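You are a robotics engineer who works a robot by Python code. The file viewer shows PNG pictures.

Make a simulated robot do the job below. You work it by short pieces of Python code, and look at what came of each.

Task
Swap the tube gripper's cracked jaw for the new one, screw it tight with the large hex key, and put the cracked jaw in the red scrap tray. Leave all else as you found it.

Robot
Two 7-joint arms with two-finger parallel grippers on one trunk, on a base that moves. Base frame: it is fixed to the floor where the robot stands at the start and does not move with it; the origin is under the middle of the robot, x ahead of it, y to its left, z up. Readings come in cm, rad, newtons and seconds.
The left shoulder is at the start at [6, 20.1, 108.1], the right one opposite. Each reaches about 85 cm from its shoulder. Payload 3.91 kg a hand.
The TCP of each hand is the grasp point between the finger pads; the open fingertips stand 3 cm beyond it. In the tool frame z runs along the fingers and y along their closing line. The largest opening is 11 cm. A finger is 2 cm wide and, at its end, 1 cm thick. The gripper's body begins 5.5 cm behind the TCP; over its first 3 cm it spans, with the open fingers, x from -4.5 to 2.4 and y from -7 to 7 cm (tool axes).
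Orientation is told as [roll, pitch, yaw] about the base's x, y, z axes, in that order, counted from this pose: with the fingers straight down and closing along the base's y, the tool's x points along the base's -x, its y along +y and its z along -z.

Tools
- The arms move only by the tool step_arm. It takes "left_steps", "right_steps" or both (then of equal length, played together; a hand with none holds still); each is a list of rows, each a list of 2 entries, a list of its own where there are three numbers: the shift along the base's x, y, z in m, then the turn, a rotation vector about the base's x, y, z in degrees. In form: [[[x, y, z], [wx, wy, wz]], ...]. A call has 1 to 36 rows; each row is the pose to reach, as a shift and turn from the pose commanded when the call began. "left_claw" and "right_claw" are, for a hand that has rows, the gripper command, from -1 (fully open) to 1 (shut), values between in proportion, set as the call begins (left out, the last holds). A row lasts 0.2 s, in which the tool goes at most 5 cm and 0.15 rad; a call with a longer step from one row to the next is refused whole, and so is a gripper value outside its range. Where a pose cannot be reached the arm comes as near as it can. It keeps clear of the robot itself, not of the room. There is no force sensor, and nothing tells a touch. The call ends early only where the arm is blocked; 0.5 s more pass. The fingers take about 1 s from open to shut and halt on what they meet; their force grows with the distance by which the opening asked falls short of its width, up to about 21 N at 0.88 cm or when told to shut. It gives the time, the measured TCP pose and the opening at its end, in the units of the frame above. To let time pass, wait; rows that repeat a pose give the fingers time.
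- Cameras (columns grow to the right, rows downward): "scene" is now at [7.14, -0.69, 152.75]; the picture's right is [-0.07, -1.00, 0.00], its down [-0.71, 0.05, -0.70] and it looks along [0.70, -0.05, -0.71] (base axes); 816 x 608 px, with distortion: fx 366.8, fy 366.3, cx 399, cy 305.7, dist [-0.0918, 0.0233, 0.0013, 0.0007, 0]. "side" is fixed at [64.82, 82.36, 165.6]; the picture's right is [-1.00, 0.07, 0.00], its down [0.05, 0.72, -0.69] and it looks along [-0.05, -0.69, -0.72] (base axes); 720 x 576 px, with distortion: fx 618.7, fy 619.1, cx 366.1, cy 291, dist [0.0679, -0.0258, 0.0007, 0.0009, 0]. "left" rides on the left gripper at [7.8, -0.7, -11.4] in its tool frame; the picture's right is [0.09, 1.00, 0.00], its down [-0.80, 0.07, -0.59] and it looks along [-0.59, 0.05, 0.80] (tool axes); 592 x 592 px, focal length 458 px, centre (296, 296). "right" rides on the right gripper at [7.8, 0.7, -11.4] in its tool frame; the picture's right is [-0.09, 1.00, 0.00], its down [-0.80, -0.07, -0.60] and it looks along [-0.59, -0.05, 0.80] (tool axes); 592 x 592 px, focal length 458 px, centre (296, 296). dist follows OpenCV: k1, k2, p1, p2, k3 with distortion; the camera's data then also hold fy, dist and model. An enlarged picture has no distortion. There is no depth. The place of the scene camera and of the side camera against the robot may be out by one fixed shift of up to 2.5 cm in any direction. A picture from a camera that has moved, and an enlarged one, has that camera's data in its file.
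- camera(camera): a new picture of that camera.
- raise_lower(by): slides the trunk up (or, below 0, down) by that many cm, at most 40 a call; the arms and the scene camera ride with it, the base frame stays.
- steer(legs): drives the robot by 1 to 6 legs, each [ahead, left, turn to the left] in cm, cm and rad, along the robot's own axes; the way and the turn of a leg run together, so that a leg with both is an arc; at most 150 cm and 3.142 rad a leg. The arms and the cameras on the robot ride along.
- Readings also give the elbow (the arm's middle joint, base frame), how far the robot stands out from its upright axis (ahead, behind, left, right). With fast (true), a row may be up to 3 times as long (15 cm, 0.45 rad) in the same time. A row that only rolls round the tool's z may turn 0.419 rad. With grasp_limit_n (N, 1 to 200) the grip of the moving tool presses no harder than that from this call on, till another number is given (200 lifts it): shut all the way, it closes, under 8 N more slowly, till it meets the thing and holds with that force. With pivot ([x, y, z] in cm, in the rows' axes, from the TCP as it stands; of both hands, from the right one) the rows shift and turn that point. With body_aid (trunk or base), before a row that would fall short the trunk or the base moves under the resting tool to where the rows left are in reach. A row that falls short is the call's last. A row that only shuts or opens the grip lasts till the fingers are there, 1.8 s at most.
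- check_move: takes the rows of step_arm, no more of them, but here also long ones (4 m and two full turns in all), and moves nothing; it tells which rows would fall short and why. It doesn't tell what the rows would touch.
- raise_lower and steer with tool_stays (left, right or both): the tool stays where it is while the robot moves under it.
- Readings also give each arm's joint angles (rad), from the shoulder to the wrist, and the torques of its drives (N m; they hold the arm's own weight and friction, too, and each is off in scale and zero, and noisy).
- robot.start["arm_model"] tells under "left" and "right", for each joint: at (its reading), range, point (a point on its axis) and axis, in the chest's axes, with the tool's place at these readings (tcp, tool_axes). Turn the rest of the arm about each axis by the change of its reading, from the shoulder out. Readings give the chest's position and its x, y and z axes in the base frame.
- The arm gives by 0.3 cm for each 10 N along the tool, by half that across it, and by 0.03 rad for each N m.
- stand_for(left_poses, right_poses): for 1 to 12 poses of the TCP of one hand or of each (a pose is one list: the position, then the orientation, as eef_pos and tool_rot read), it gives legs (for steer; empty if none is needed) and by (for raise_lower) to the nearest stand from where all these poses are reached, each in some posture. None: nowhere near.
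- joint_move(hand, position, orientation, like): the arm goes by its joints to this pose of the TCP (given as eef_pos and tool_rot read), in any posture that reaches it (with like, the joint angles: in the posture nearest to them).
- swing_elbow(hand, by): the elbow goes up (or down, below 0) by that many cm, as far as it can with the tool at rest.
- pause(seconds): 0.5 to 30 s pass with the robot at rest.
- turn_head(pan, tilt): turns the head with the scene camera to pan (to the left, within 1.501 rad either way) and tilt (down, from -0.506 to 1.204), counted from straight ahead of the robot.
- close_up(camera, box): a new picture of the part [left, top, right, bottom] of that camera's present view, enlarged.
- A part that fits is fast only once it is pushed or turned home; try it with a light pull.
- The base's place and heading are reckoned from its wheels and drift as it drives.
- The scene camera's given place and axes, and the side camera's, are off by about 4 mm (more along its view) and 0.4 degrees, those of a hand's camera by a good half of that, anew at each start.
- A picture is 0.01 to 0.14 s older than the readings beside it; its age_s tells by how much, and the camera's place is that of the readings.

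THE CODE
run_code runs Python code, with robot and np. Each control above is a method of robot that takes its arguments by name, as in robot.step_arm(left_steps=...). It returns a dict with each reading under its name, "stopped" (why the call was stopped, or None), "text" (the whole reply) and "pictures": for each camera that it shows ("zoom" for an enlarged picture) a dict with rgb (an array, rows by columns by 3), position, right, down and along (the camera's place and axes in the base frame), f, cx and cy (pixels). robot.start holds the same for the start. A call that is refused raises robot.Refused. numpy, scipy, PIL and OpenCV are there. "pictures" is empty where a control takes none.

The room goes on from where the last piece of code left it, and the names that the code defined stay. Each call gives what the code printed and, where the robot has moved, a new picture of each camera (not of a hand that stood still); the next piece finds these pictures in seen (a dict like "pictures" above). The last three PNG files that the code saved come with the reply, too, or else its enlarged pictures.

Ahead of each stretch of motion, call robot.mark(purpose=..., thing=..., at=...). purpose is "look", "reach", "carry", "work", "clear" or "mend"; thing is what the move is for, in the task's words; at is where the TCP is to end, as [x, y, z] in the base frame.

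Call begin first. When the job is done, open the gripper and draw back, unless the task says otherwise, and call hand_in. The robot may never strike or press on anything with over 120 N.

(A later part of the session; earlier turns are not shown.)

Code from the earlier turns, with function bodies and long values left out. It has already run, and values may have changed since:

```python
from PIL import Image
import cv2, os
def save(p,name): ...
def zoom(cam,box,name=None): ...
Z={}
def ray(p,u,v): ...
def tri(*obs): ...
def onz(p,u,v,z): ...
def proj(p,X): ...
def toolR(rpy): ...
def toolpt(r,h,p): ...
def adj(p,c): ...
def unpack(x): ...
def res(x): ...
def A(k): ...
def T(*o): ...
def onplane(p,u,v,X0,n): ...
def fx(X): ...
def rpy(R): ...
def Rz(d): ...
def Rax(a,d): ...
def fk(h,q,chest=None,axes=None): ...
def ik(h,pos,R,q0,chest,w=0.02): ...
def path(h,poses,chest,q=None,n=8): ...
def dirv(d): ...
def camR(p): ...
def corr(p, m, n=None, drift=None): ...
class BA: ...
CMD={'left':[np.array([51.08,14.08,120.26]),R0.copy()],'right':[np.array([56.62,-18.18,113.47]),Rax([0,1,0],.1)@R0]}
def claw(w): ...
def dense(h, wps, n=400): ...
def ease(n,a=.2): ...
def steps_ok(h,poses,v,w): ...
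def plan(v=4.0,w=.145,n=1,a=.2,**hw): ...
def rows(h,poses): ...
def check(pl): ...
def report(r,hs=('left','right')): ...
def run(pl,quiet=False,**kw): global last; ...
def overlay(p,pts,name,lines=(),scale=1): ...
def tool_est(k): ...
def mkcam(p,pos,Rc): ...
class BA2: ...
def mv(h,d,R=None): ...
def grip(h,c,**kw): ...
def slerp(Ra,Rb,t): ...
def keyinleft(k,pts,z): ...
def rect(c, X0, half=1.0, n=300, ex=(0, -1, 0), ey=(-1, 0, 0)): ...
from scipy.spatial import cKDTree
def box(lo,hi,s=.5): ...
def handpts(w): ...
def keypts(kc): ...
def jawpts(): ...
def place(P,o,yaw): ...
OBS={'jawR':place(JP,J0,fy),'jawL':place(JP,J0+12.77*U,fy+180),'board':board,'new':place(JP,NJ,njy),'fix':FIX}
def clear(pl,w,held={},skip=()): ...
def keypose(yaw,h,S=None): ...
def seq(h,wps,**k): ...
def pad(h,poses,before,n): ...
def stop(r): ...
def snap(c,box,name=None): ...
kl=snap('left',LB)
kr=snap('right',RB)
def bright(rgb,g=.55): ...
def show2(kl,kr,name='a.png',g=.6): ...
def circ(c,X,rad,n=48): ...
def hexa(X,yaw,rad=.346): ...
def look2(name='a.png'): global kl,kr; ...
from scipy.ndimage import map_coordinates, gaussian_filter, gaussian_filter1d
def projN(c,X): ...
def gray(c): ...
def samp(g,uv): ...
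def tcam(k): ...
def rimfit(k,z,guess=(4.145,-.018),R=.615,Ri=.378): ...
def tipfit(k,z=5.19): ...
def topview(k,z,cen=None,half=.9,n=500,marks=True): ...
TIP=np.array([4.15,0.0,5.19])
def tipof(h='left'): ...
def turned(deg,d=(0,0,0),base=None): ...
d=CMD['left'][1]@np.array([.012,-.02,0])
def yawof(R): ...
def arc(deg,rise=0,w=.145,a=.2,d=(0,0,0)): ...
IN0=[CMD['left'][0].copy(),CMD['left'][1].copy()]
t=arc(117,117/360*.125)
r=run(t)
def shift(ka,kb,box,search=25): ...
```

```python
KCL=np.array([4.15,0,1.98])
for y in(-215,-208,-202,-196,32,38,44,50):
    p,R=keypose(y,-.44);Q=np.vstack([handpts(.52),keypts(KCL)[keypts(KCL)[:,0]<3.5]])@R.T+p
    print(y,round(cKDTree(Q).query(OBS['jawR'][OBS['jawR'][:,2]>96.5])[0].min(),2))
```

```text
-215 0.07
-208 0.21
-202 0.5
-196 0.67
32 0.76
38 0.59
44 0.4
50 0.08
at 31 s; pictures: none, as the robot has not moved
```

```python
t=arc(69,69/360*.125)
robot.mark(purpose='work',thing='screw of the cracked jaw',at=list(t['left'][-1][0]))
r=run(t);stop(r);look2('b.png')
TURN=201.
print('foot',shift('r14',kr,(130,30,350,105)),'head',shift('r14',kr,(186,150,316,192),60))
def backswing(deg,up,end,d=(0,0,0),free=0):
    # lift out of the socket, swing by deg, and come down to 'end' above the seated height
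    base=[CMD['left'][0].copy(),CMD['left'][1].copy()];d=np.array(d,float)
    L=[turned(free*.7,[0,0,up*.3],base),turned(free,[0,0,up*.75],base)]
    n=int(np.ceil(abs(deg)/8.25/.93))
    for i,t in enumerate(ease(n,.08)):
        L.append(turned(free+(deg-free)*t,d*t+[0,0,up],base))
    L+=[turned(deg,d+[0,0,(up+end)/2],base),turned(deg,d+[0,0,end],base)]
    assert steps_ok('left',L,4,.1499),'step'
    return {'left':L}
t=backswing(-241.5,1.1,.7,free=-1);print(len(t['left']));check(t)
robot.mark(purpose='work',thing='large hex key, set anew in the screw',at=list(t['left'][-1][0]))
r=run(t);stop(r);look2()
print(rimfit(kl,5.19+.25),tipfit(kl))
```

```text
left pos [64.08, -3.23, 101.96] err [-0.162 -0.197 -0.045] rot err deg [ 0.134  0.108 -0.039] w 0.52
   q [-0.81, 0.836, -0.394, 1.375, -0.016, 1.147, 1.197] tau [-4.33, -14.27, -0.16, -6.82, -0.06, 0.04, 0.04]
stopped None clock 33.9 chest [16.23, 0.04, 108.07]
foot (array([ 2.968, -1.036], dtype=float32), 0.97) head (array([3.688, 3.954], dtype=float32), 0.96)
36
left hand would fall short: row 26, 27, 28, 29 (row 26: the arm would meet the other arm; short by 0.1 cm and 0.611 rad; another posture of the arm reaches the last pose; with body_aid the robot looks for a place from which the rows are in reach)
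left pos [57.22, -4.19, 102.76] err [ 0.037 -0.133  0.055] rot err deg [0.    0.    0.063] w 0.52
   q [-0.283, 0.754, 0.583, 1.606, -0.674, 1.239, -2.407] tau [-4.89, -13.41, 3.72, -5.07, -0.06, -0.12, 0.04]
stopped None clock 41.5 chest [16.23, 0.07, 108.07]
(array([4.097, 0.096]), np.float64(61.4816873307266)) (array([4.18 , 0.048]), np.float64(93.30343623971618))
at 42 s; pictures: scene, left, side, b.png, a.png
```

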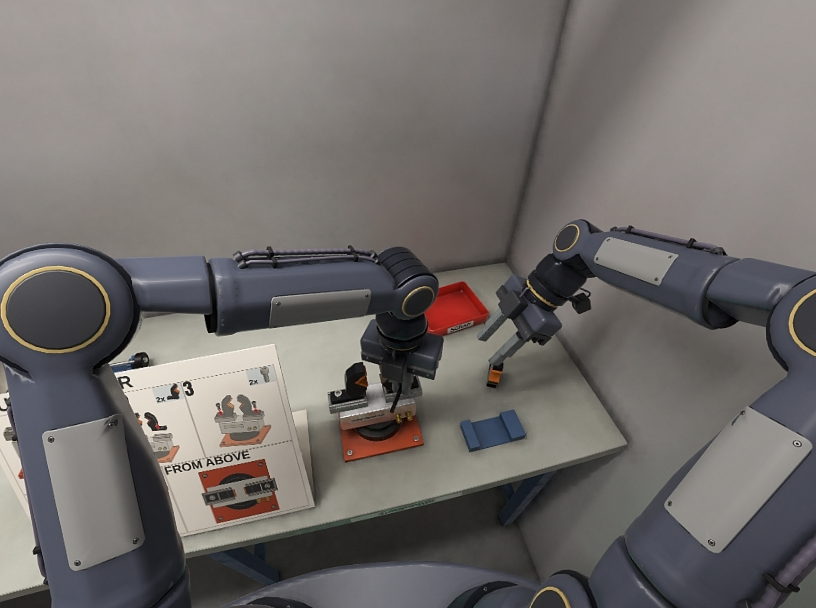

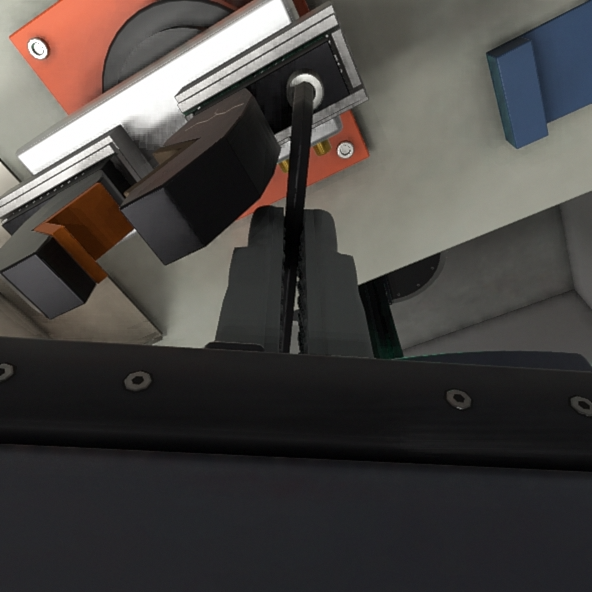

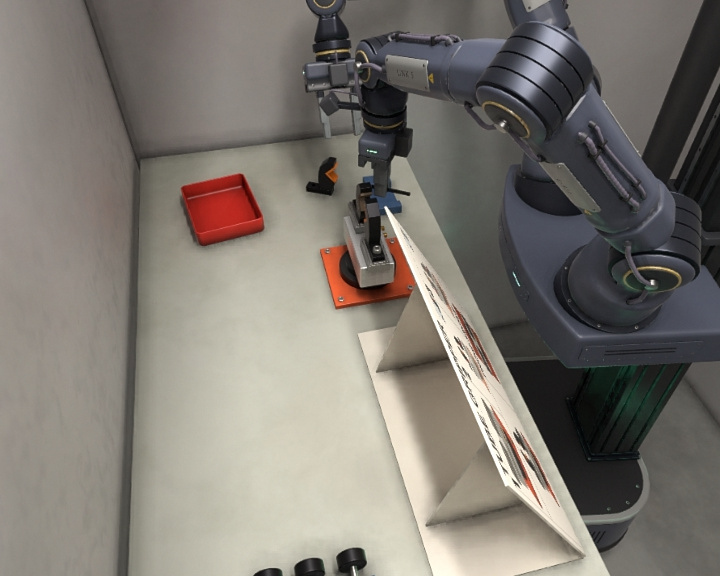

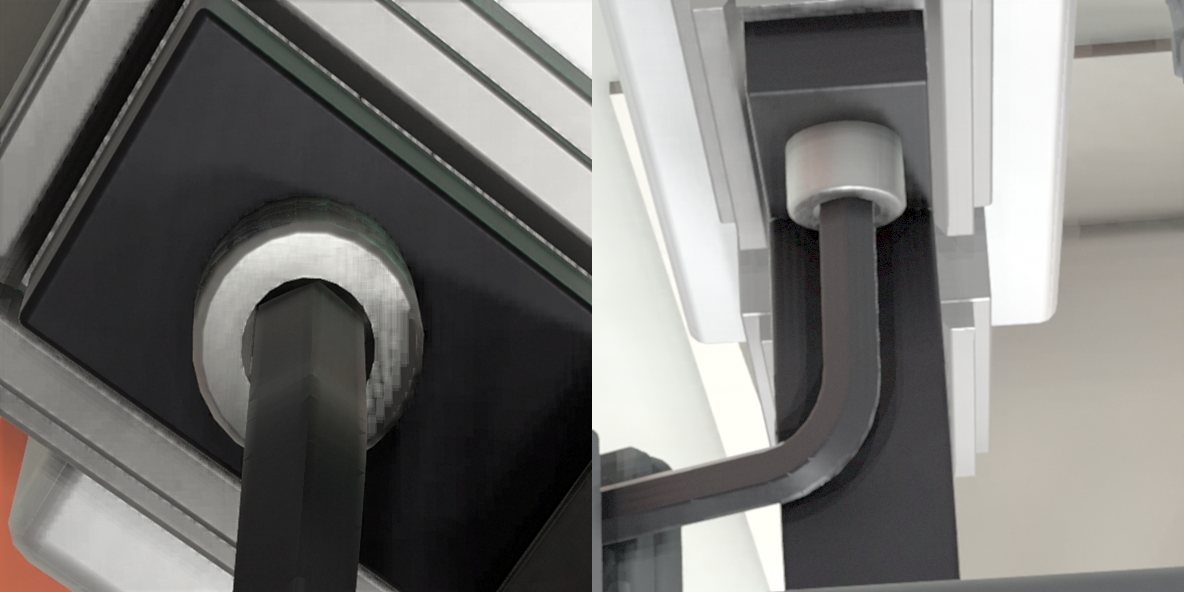

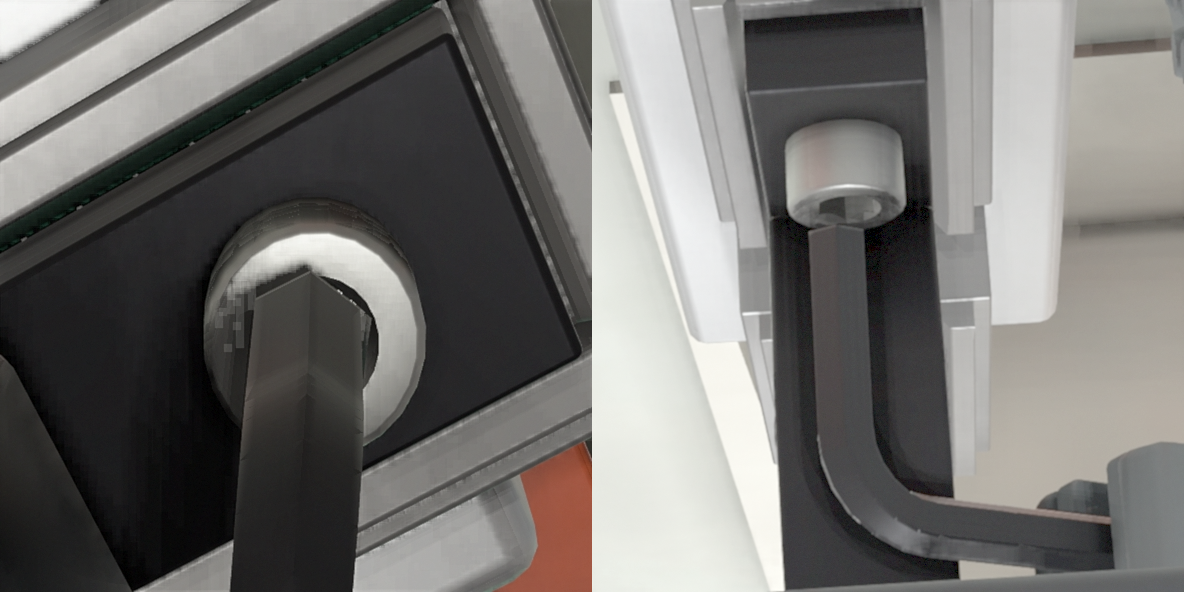

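```python
def tipfit(k,z=5.19,g0=None):
    c=tcam(k);g=gaussian_filter(bright(c['rgb'],.6).astype(float).mean(2),.8);g0=TIP[:2] if g0 is None else g0
    P=[];N=[]
    for sg in(-1,1):
        a=np.array([.346,0,0]);b=np.array([.173,sg*.3,0]);P+=list(a+np.linspace(.1,.9,14)[:,None]*(b-a));N+=[[.866,sg*.5,0]]*14
    P+=list(np.array([.173,-.3,0])+np.linspace(0,.6,12)[:,None]*[0,0,-1]);N+=[[0,-1,0]]*12
    P=np.array(P);N=np.array(N)
    def score(x,y):
        Q=P+[x,y,z];return np.minimum(np.abs(samp(g,projN(c,Q+.01*N))-samp(g,projN(c,Q-.01*N))),18).mean()
    S=[(score(g0[0]+i*.006,g0[1]+j*.006),g0[0]+i*.006,g0[1]+j*.006) for i in range(-10,11) for j in range(-20,21)]
    s,x,y=max(S);return np.array([x,y]),round(s,1)
def fitview(k,gap,name='a.png',g0=None):
    z=TIP[2]+gap;cen,s=rimfit(k,z);tp,s2=tipfit(k,TIP[2],g0);c=tcam(k)
    im=cv2.resize(bright(c['rgb'],.7)[170:470,150:450],None,fx=2,fy=2,interpolation=cv2.INTER_CUBIC)
    def poly(P,col): cv2.polylines(im,[np.round(16*((projN(c,np.array(P))-[150,170]+.5)*2-.5)).astype(np.int32)],False,col,1,cv2.LINE_AA,4)
    for R in(.615,.378): poly(circ(c,[cen[0],cen[1],z],R),(0,255,0))
    poly(hexa([tp[0],tp[1],TIP[2]],0),(255,0,0))
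    b=bright(Z[kr]['rgb'],.5);b=cv2.resize(b,(600,600))
    Image.fromarray(np.hstack([im,b])).save(name)
    print('rim',cen,round(s),'tip',tp,s2,'offset',cen-tp)
    return cen,tp
cen,tp=fitview(kl,.33,'b.png')
Rl=CMD['left'][1];d=Rl@np.r_[cen-tp,0]
r=run({'left':[mv('left',d+[0,0,-.08]),mv('left',d+[0,0,-.25])]});stop(r);look2()
cen,tp=fitview(kl,.08)
```

```text
rim [4.079 0.102] 60 tip [ 4.21  -0.006] 18.0 offset [-0.131  0.108]
left pos [56.92, -4.11, 102.53] err [-0.1   -0.003  0.075] rot err deg [0.    0.    0.063] w 0.52
   q [-0.284, 0.754, 0.581, 1.614, -0.675, 1.232, -2.402] tau [-4.3, -13.92, 4.04, -5.01, 0.06, -0.07, -0.02]
stopped None clock 42.2 chest [16.23, 0.07, 108.07]
rim [4.175 0.054] 77 tip [4.168 0.054] 17.2 offset [ 0.007 -0.   ]
at 42 s; pictures: scene, side, b.png, a.png
```

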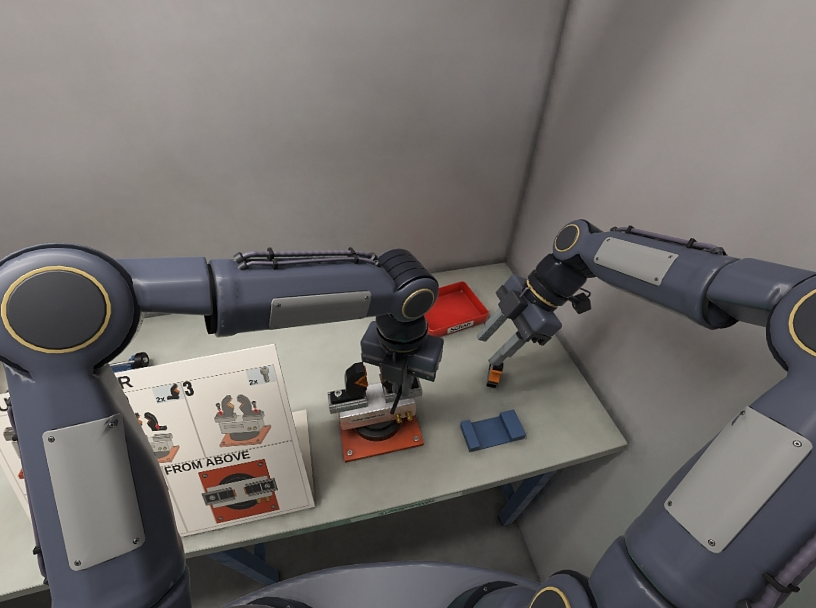

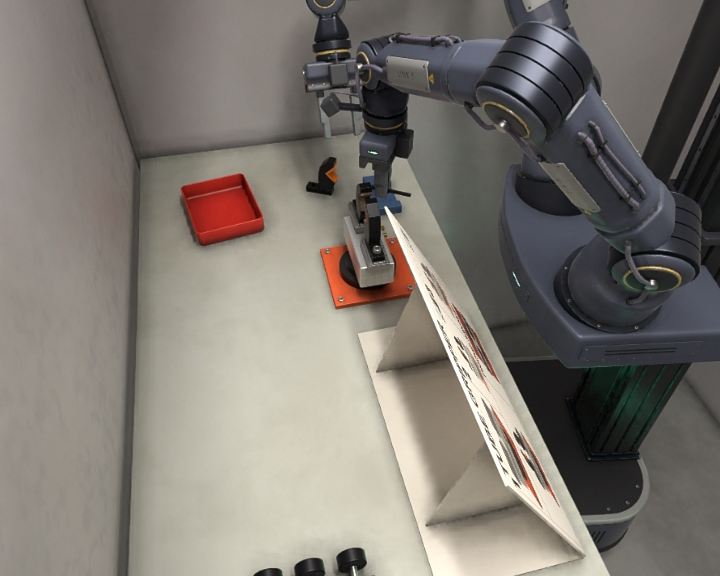

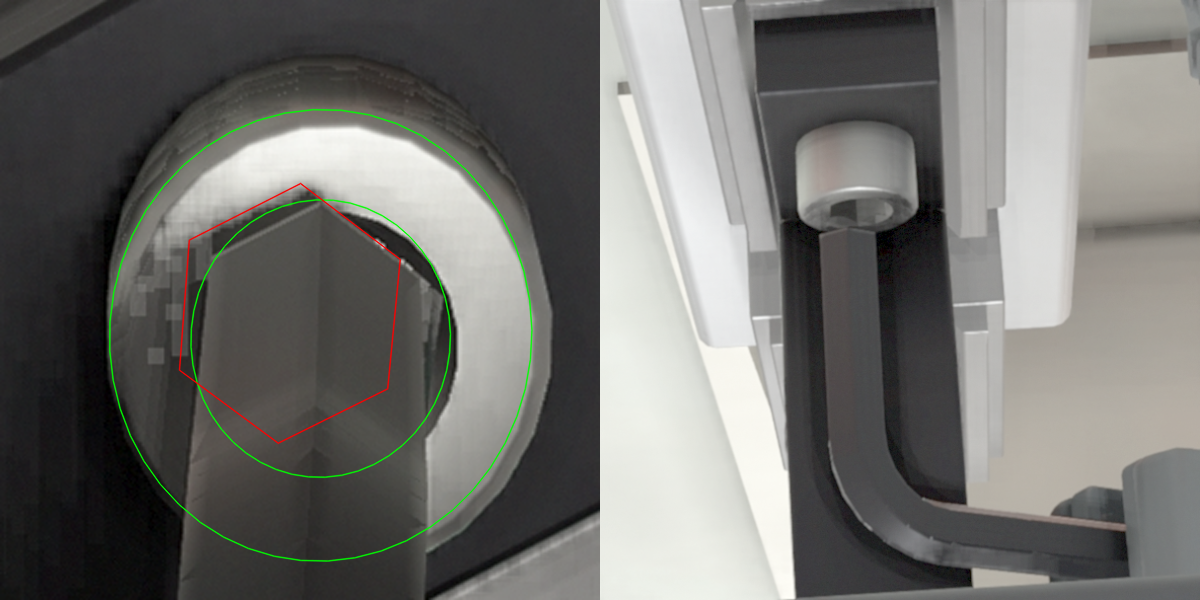

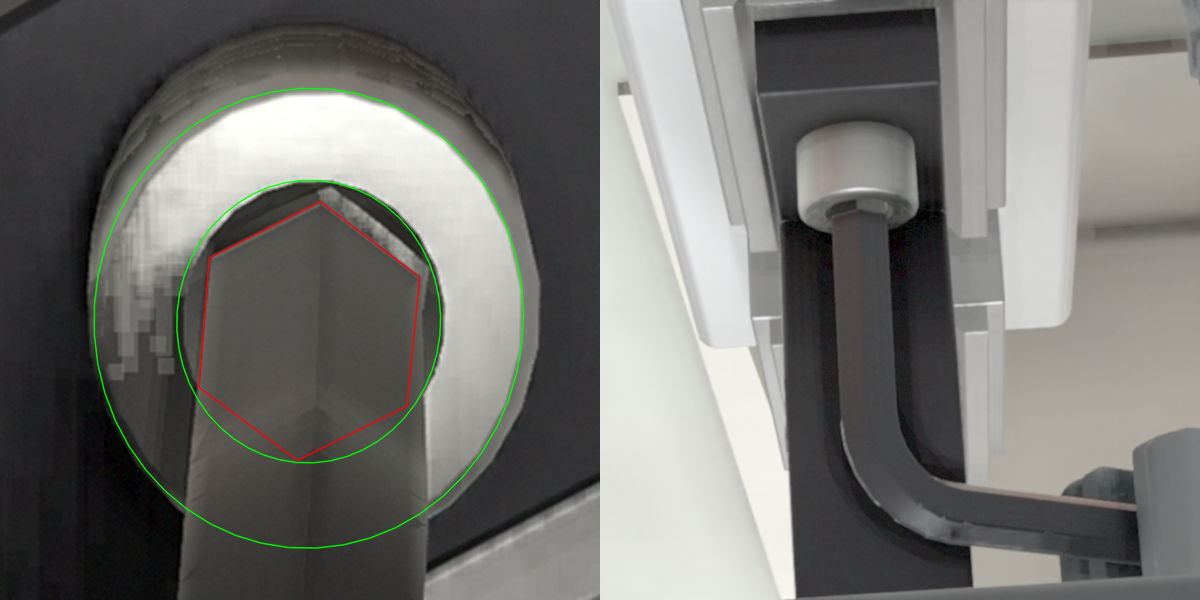

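```python
HOV=[CMD['left'][0].copy(),CMD['left'][1].copy()]
r=run({'left':[turned(-.5,[0,0,-.15]),turned(-1,[0,0,-.32]),turned(-1,[0,0,-.5])]});stop(r);look2()
cen,tp=fitview(kl,-.42,g0=tp)
print(tipof(),yawof(CMD['left'][1]))
```

```text
left pos [56.99, -4.2, 102.2] err [-0.059 -0.16   0.245] rot err deg [0.068 0.158 0.089] w 0.52
   q [-0.279, 0.761, 0.581, 1.618, -0.682, 1.223, -2.414] tau [-4.42, -13.4, 3.73, -4.96, -0.13, -0.12, -0.02]
stopped None clock 43.0 chest [16.23, 0.07, 108.07]
rim [4.169 0.072] 75 tip [4.15  0.048] 17.5 offset [0.019 0.024]
[60.855 -5.695 96.765] 156.5
at 43 s; pictures: scene, left, side, a.png
```

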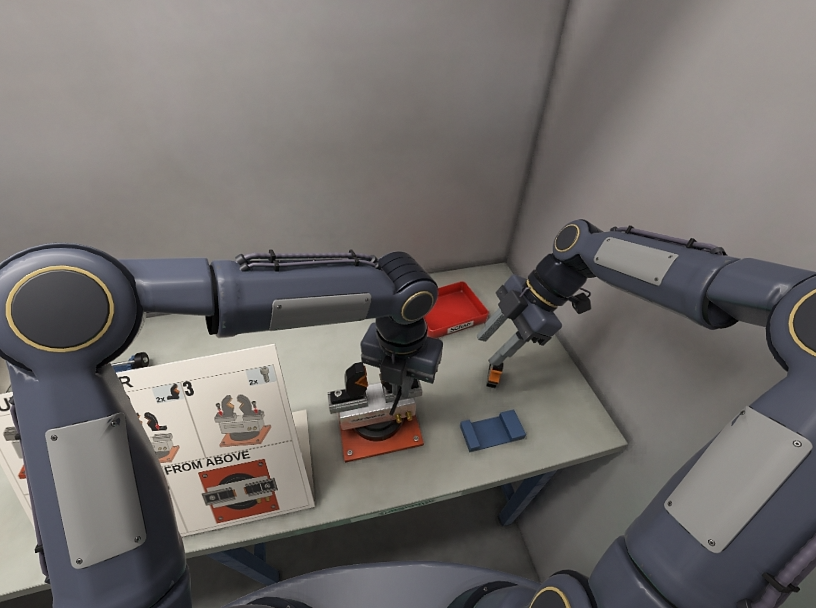

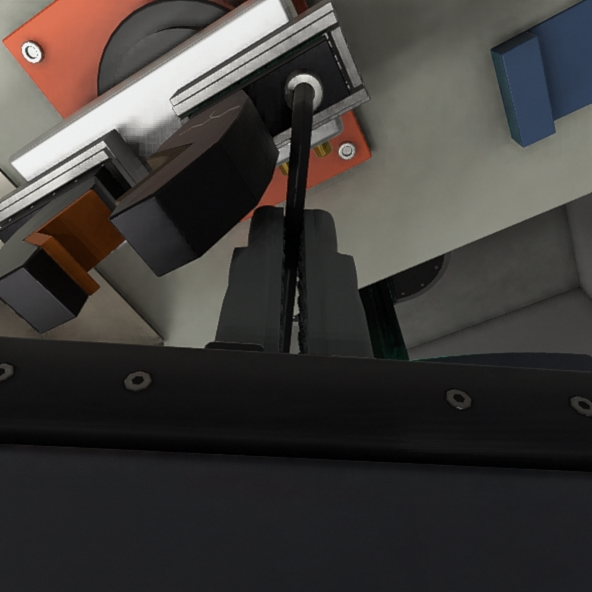

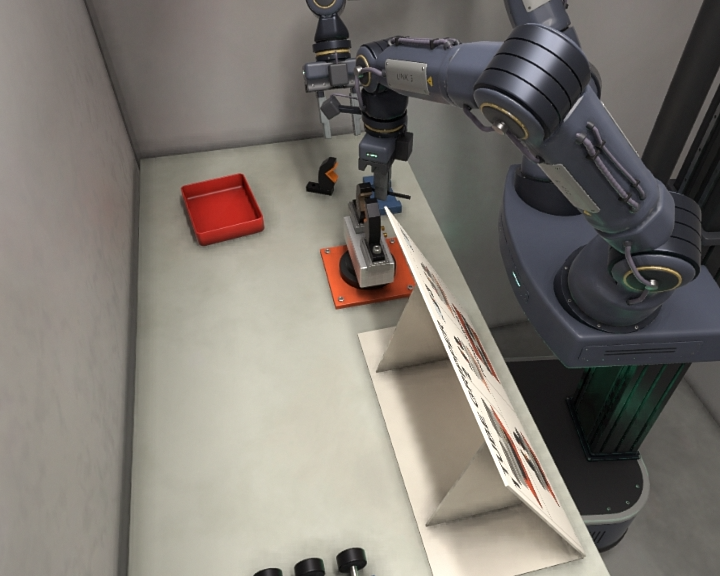

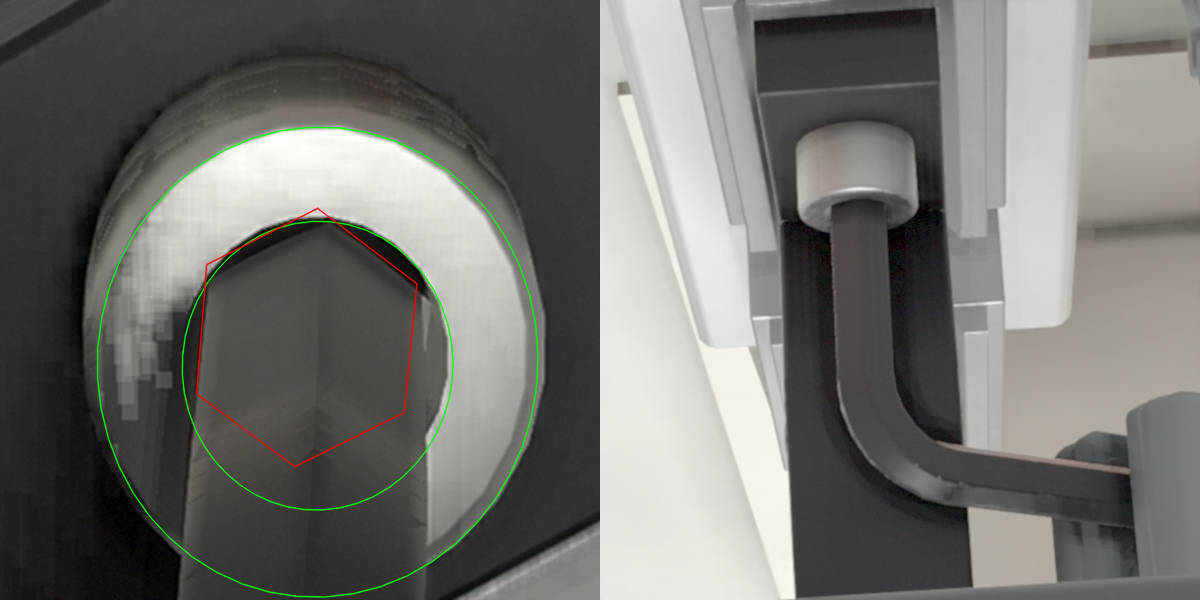

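```python
PITCH=.125
PIV=np.array([60.97,-5.70])
def headrise(k):
    f,vf=shift('r14',k,(130,30,350,105));h,vh=shift('r14',k,(192,165,310,196),90)
    return round(float((h-f)[1]*.012),3),np.round(h-f,1),vf,vh
def stroke(deg,rise,piv=None,w=.145):
    base=[CMD['left'][0].copy(),CMD['left'][1].copy()];d=np.r_[(PIV if piv is None else piv)-tipof()[:2],0]
    return plan(w=w,a=.1,left=lambda t:turned(deg*t,d*min(1,abs(deg)*t/50)+[0,0,rise*t],base))
def back_to(hov,deg,free,up=1.1,pre=(.16,.05)):
    # lift out, swing back by deg, come down to the hover pose by the same small slant each time
    T1=hov[0]+hov[1]@TIP;T0=tipof();base=[CMD['left'][0].copy(),CMD['left'][1].copy()]
    d=np.r_[T1[:2]+pre-T0[:2],0];e=T1-T0
    L=[turned(free*.7,[0,0,up*.3],base),turned(free,[0,0,up*.75],base)]
    n=31
    for t in ease(n,.06): L.append(turned(free+(deg-free)*t,d*t+[0,0,up],base))
    L+=[turned(deg,d+[0,0,e[2]+.3],base),turned(deg,e+[0,0,.15],base),turned(deg,e,base)]
    assert steps_ok('left',L,4,.1499),'step'
    return {'left':L}
t=stroke(242.5,.04);print(len(t['left']))
robot.mark(purpose='work',thing='screw of the cracked jaw',at=list(t['left'][-1][0]))
r=run(t);stop(r);look2('b.png');TURN+=240;print(headrise(kr))
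HOV[0]=HOV[0]+[0,0,.083]
t=back_to(HOV,-242,-1)
robot.mark(purpose='work',thing='large hex key, set anew in the screw',at=list(t['left'][-1][0]))
r=run(t);stop(r);look2()
cen,tp=fitview(kl,.08,g0=(4.168,.054));print(headrise(kr))
k=snap('scene',[240,355,290,395],'c.png')
```

```text
32
left pos [64.07, -3.18, 102.11] err [-0.125 -0.092  0.115] rot err deg [0.017 0.161 0.018] w 0.52
   q [-0.803, 0.833, -0.386, 1.381, -0.023, 1.143, 1.204] tau [-4.98, -14.12, -0.19, -6.65, 0.01, 0.22, -0.01]
stopped None clock 49.7 chest [16.24, 0.04, 108.07]
(0.142, array([ 1.6, 11.9], dtype=float32), 0.97, 0.92)
left pos [56.91, -4.17, 102.57] err [-0.124 -0.097  0.032] rot err deg [0.022 0.053 0.334] w 0.52
   q [-0.29, 0.752, 0.574, 1.613, -0.668, 1.232, -2.412] tau [-4.19, -13.13, 3.71, -5.03, -0.06, -0.1, -0.03]
stopped None clock 57.3 chest [16.23, 0.07, 108.04]
rim [ 4.199 -0.018] 78 tip [4.204 0.042] 17.8 offset [-0.005 -0.06 ]
(0.144, array([ 1.2, 12. ], dtype=float32), 0.98, 0.88)
at 57 s; pictures: scene, left, side, b.png, a.png, c.png
```

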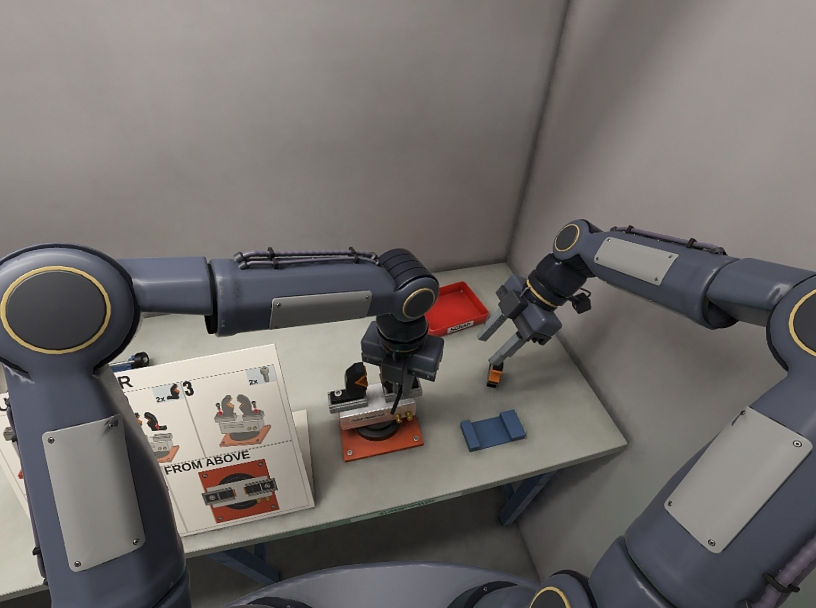

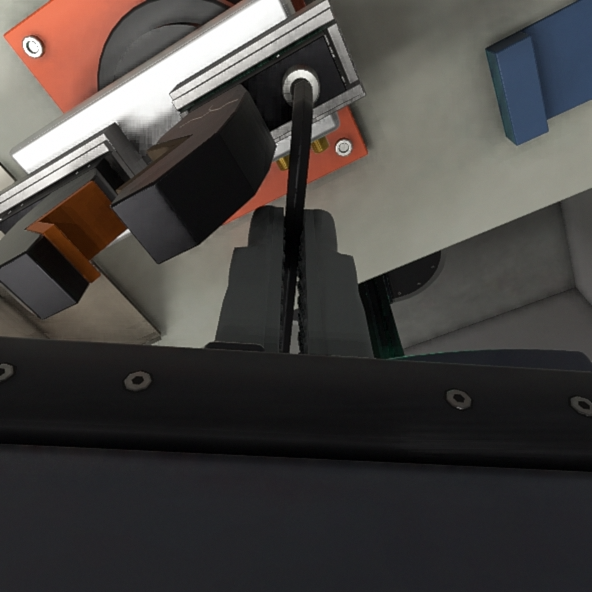

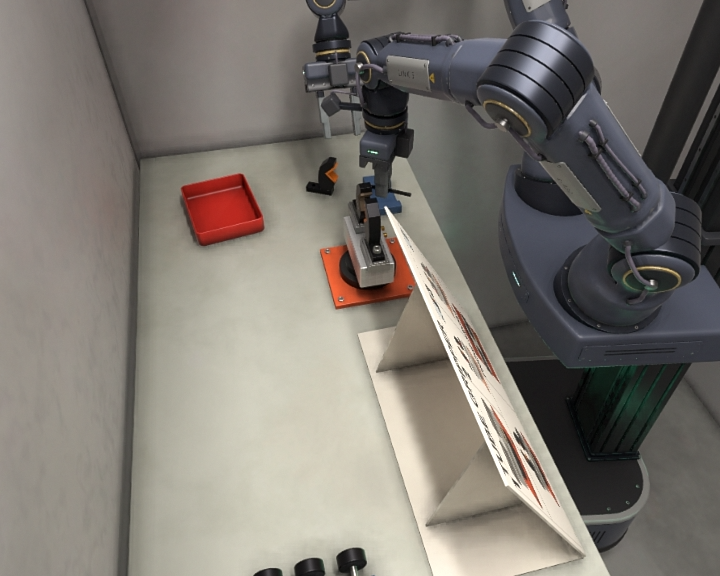

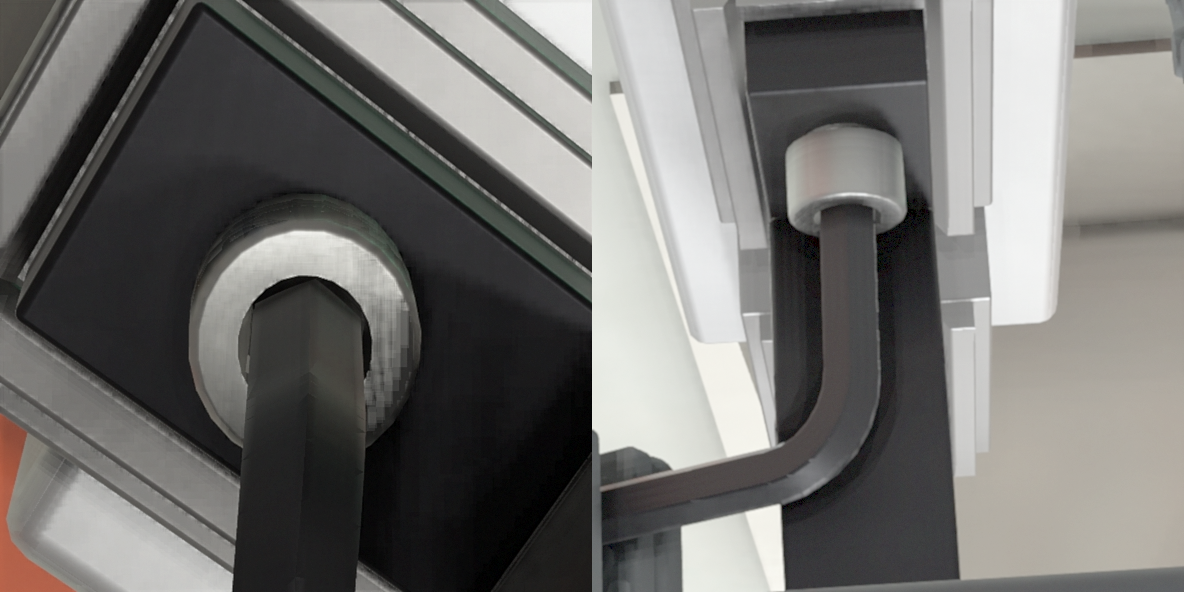

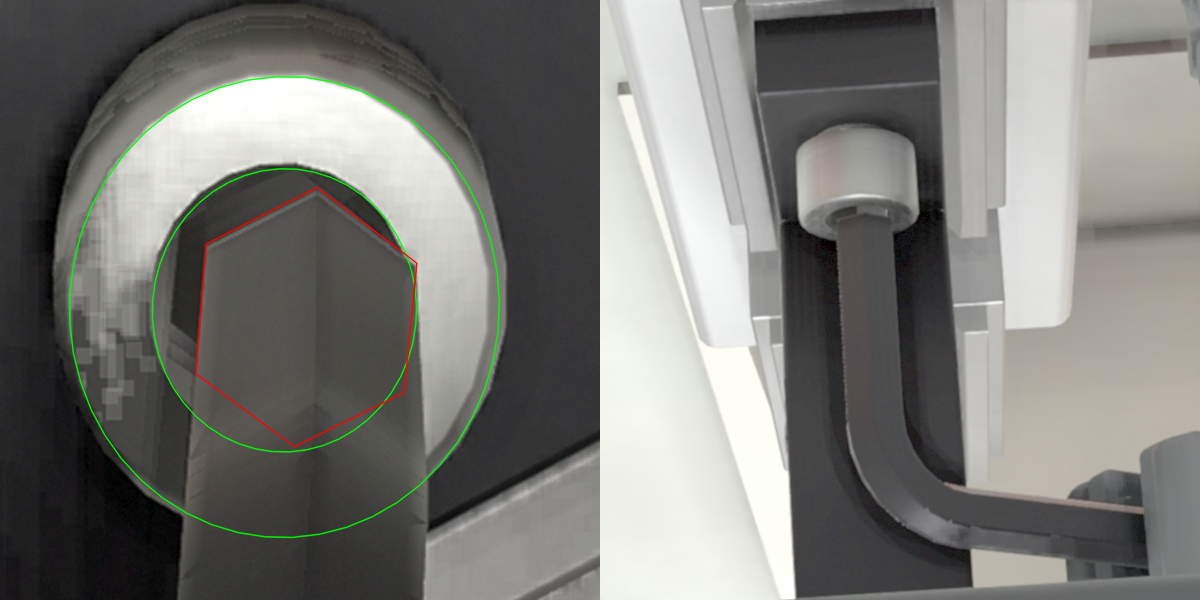

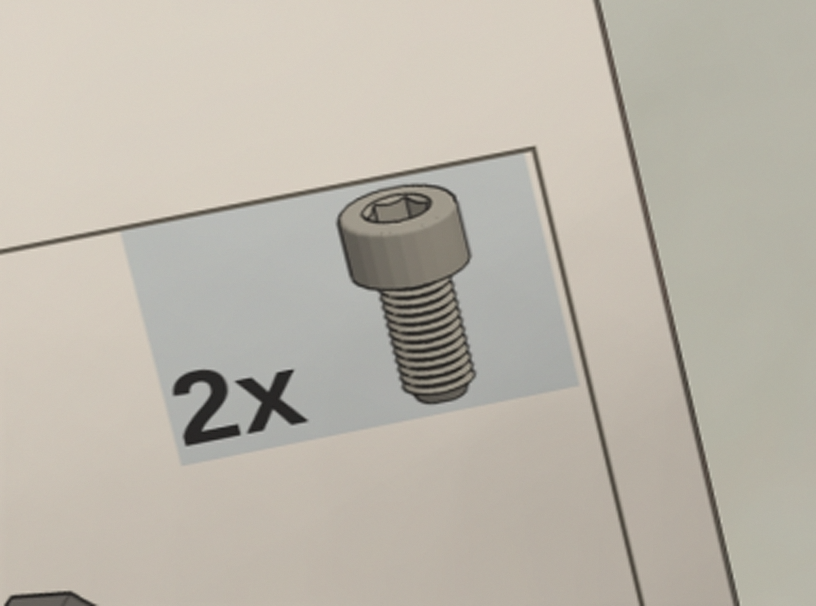

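```python
def keydrop(ka,kb):
    f,_=shift(ka,kb,(130,30,350,105));s,v=shift(ka,kb,KEYBOX,70);return round(float(-(s-f)[1]*.0117),3),v
KEYBOX=(225,430,400,540)
def insert(off,dyaw,depth):
    global kh
    kh=kr;d=CMD['left'][1]@np.r_[off,0]
    r=run({'left':[turned(dyaw*.5,d),turned(dyaw,d+[0,0,-depth*.25]),turned(dyaw,d+[0,0,-depth*.6]),turned(dyaw,d+[0,0,-depth])]});stop(r);look2()
    k=keydrop(kh,kr);print('key went down',k);return k[0]
dz=insert([.005,-.055],-.5,.5)
```

```text
left pos [56.88, -3.98, 102.16] err [-0.195  0.011  0.122] rot err deg [-0.173 -0.112  0.261] w 0.52
   q [-0.286, 0.754, 0.572, 1.625, -0.677, 1.216, -2.416] tau [-4.74, -12.67, 3.46, -3.78, 0.34, 0.35, 0.0]
stopped None clock 58.4 chest [16.23, 0.03, 108.12]
key went down (0.447, 0.98)
at 58 s; pictures: scene, left, side, a.png
```

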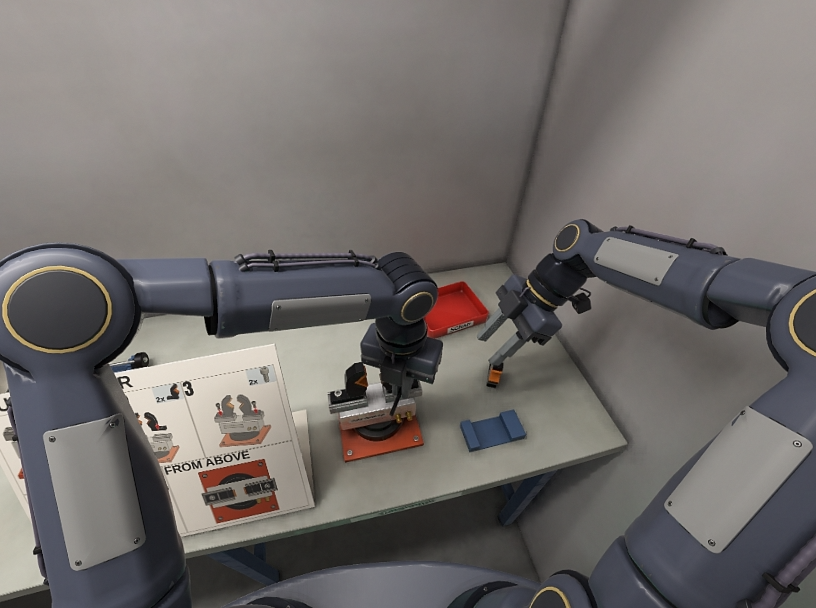

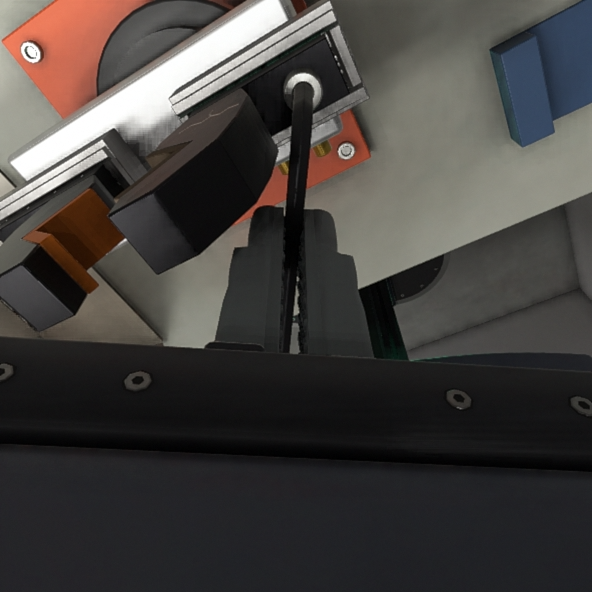

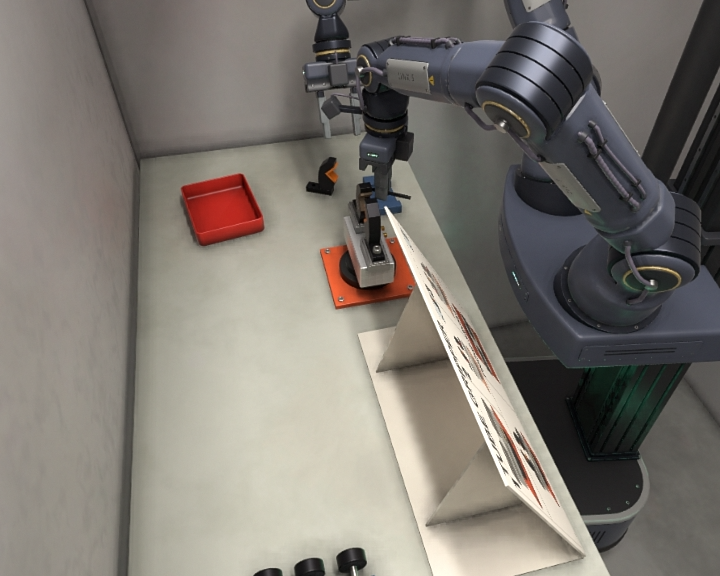

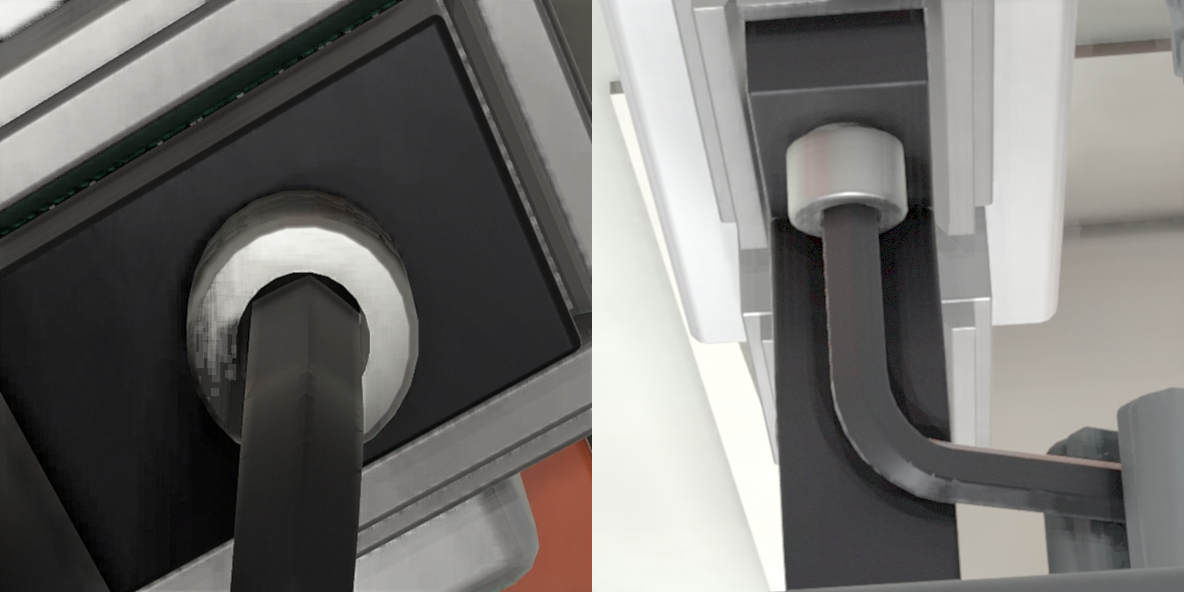

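```python
def cycle_out(adj=(0,0)):
    global TURN,cen,tp,r
    y0=yawof(CMD['left'][1])-360
    t=stroke(39-y0,.06)
    robot.mark(purpose='work',thing='screw of the cracked jaw',at=list(t['left'][-1][0]))
    r=run(t);stop(r);look2('b.png');TURN+=240;print('turned',TURN,headrise(kr))
    if r['stopped']: return
    HOV[0]=HOV[0]+[0,0,.083]+HOV[1]@np.r_[adj,0]
    t=back_to(HOV,-242,-1)
    robot.mark(purpose='work',thing='large hex key, set anew in the screw',at=list(t['left'][-1][0]))
    r=run(t);stop(r);look2()
    cen,tp=fitview(kl,.08,g0=tp);print(headrise(kr))
tp=np.array([4.195,.045])
cycle_out((0,-.035))
```

```text
left pos [64.06, -3.08, 102.22] err [-0.135  0.008  0.122] rot err deg [ 0.108 -0.133  0.248] w 0.52
   q [-0.813, 0.831, -0.396, 1.382, -0.019, 1.143, 1.204] tau [-5.0, -14.25, -0.01, -6.36, -0.19, 0.23, 0.0]
stopped None clock 65.1 chest [16.21, 0.01, 108.12]
turned 681.0 (0.225, array([ 1.7, 18.8], dtype=float32), 0.97, 0.91)
left pos [56.97, -4.07, 102.58] err [-0.078 -0.029 -0.041] rot err deg [-0.022 -0.053 -0.067] w 0.52
   q [-0.293, 0.749, 0.567, 1.613, -0.665, 1.229, -2.421] tau [-4.42, -13.09, 3.73, -5.2, 0.0, -0.11, -0.02]
stopped None clock 72.7 chest [16.2, 0.0, 108.25]
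rim [4.163 0.018] 75 tip [4.201 0.021] 17.4 offset [-0.038 -0.003]
(0.225, array([ 1.6, 18.8], dtype=float32), 0.98, 0.89)
at 73 s; pictures: scene, left, side, b.png, a.png
```

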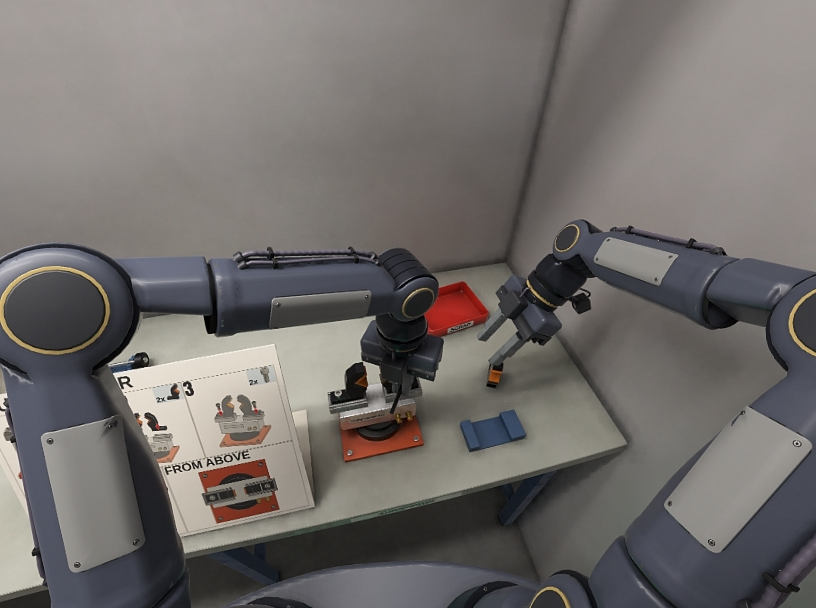

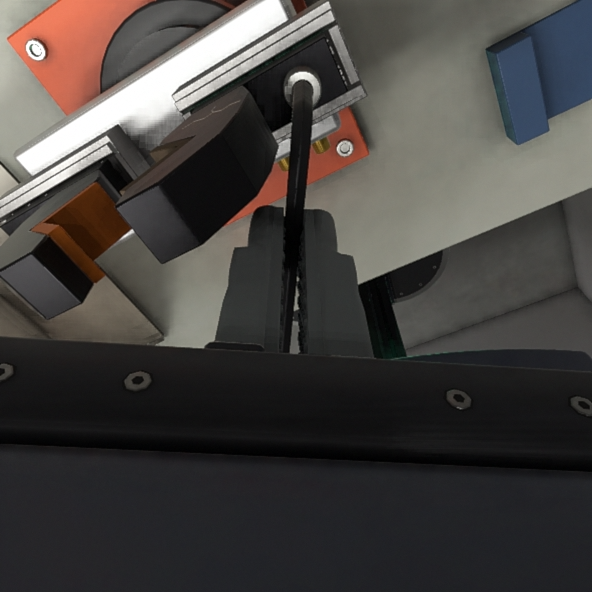

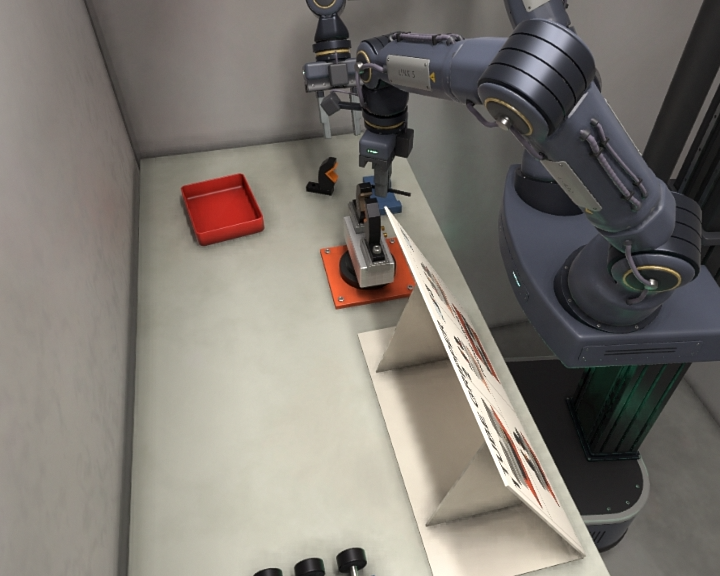

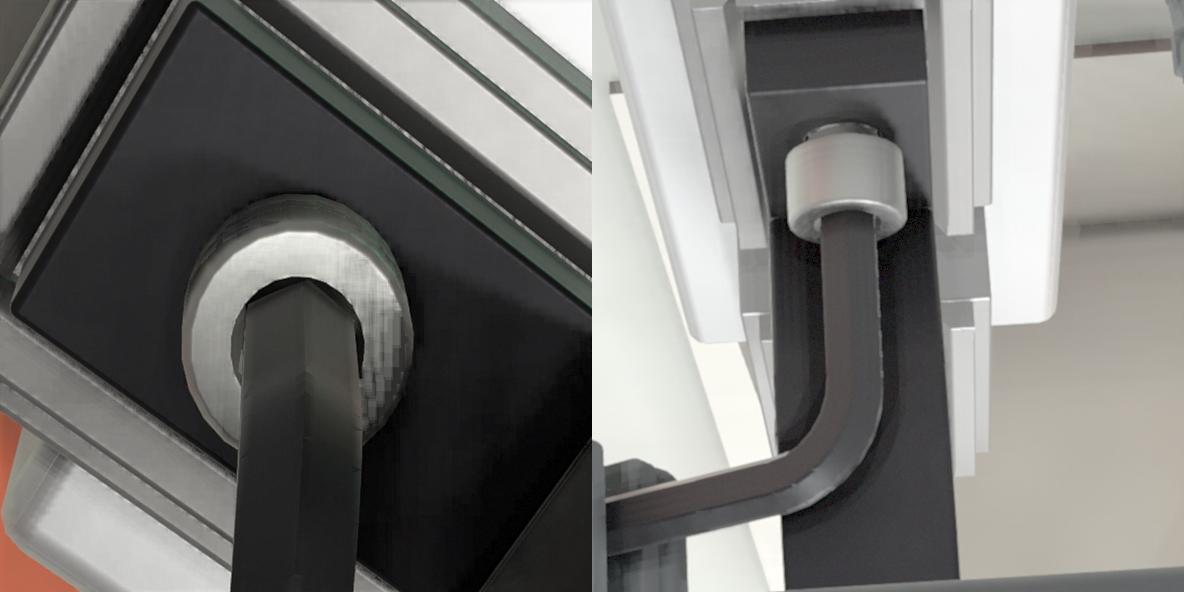

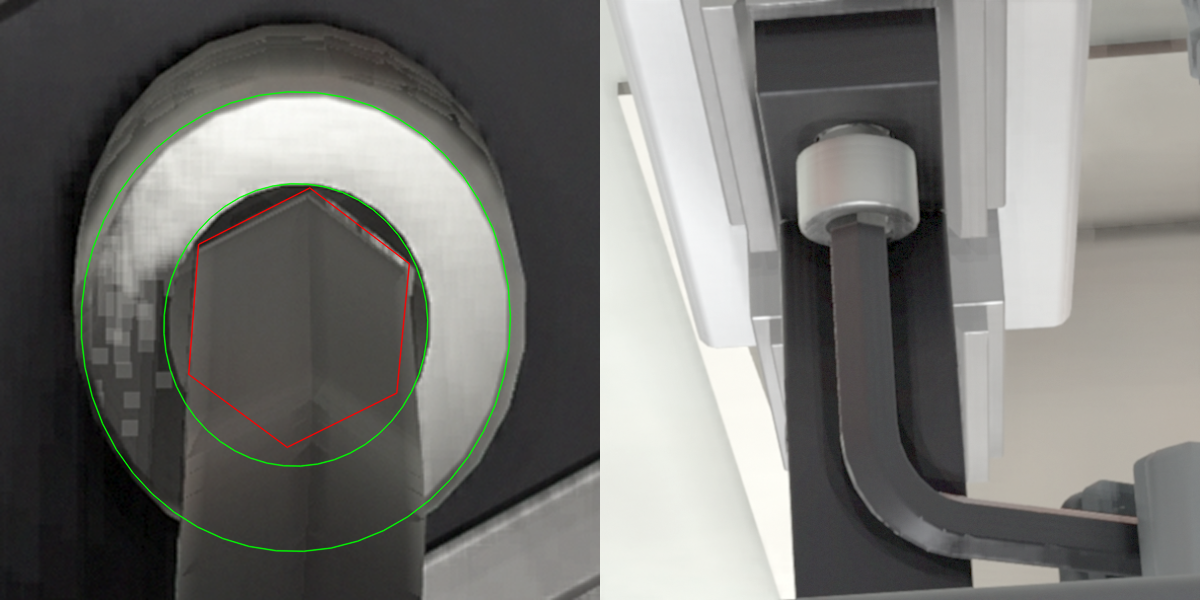

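```python
RISE=[.225]
def cycle_out(off):
    global TURN,cen,tp,r
    dz=insert(off,-.5,.5)
    if dz<.36: print('not seated');return
    y0=yawof(CMD['left'][1])-360
    t=stroke(39-y0,.06)
    robot.mark(purpose='work',thing='screw of the cracked jaw',at=list(t['left'][-1][0]))
    r=run(t);stop(r);look2('b.png');TURN+=240;h=headrise(kr);print('turned',TURN,h);RISE.append(h[0])
    if r['stopped'] or not .065<RISE[-1]-RISE[-2]<.1: print('rise differs');return
    HOV[0]=HOV[0]+[0,0,.083]+HOV[1]@np.r_[np.array(off)*.5,0]
    t=back_to(HOV,-242,-1)
    robot.mark(purpose='work',thing='large hex key, set anew in the screw',at=list(t['left'][-1][0]))
    r=run(t);stop(r);look2()
    cen,tp=fitview(kl,.08,g0=tp);print(headrise(kr))
cycle_out((-.03,0))
```

```text
left pos [57.09, -4.12, 102.19] err [ 0.055 -0.124  0.069] rot err deg [-0.046 -0.105 -0.025] w 0.52
   q [-0.29, 0.754, 0.565, 1.623, -0.674, 1.215, -2.423] tau [-5.14, -13.72, 3.83, -4.28, 0.29, 0.15, 0.04]
stopped None clock 73.8 chest [16.23, 0.0, 108.24]
key went down (0.578, 0.98)
left pos [64.05, -3.22, 102.32] err [-0.145 -0.132  0.139] rot err deg [ 0.134  0.108 -0.153] w 0.52
   q [-0.833, 0.841, -0.428, 1.375, 0.009, 1.148, 1.183] tau [-4.11, -14.38, 0.15, -6.76, -0.07, -0.04, -0.06]
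stopped None clock 80.6 chest [16.2, -0.03, 108.24]
turned 921.0 (0.307, array([ 2. , 25.6], dtype=float32), 0.97, 0.9)
left pos [56.97, -4.07, 102.87] err [-0.064 -0.035  0.166] rot err deg [-0.053  0.022  0.105] w 0.52
   q [-0.3, 0.745, 0.56, 1.609, -0.658, 1.232, -2.424] tau [-4.34, -13.07, 3.59, -4.88, -0.06, -0.17, -0.02]
stopped None clock 88.3 chest [16.2, 0.0, 108.24]
rim [4.163 0.042] 78 tip [4.189 0.051] 17.0 offset [-0.026 -0.009]
(0.311, array([ 2. , 25.9], dtype=float32), 0.98, 0.88)
at 88 s; pictures: scene, side, b.png, a.png
```

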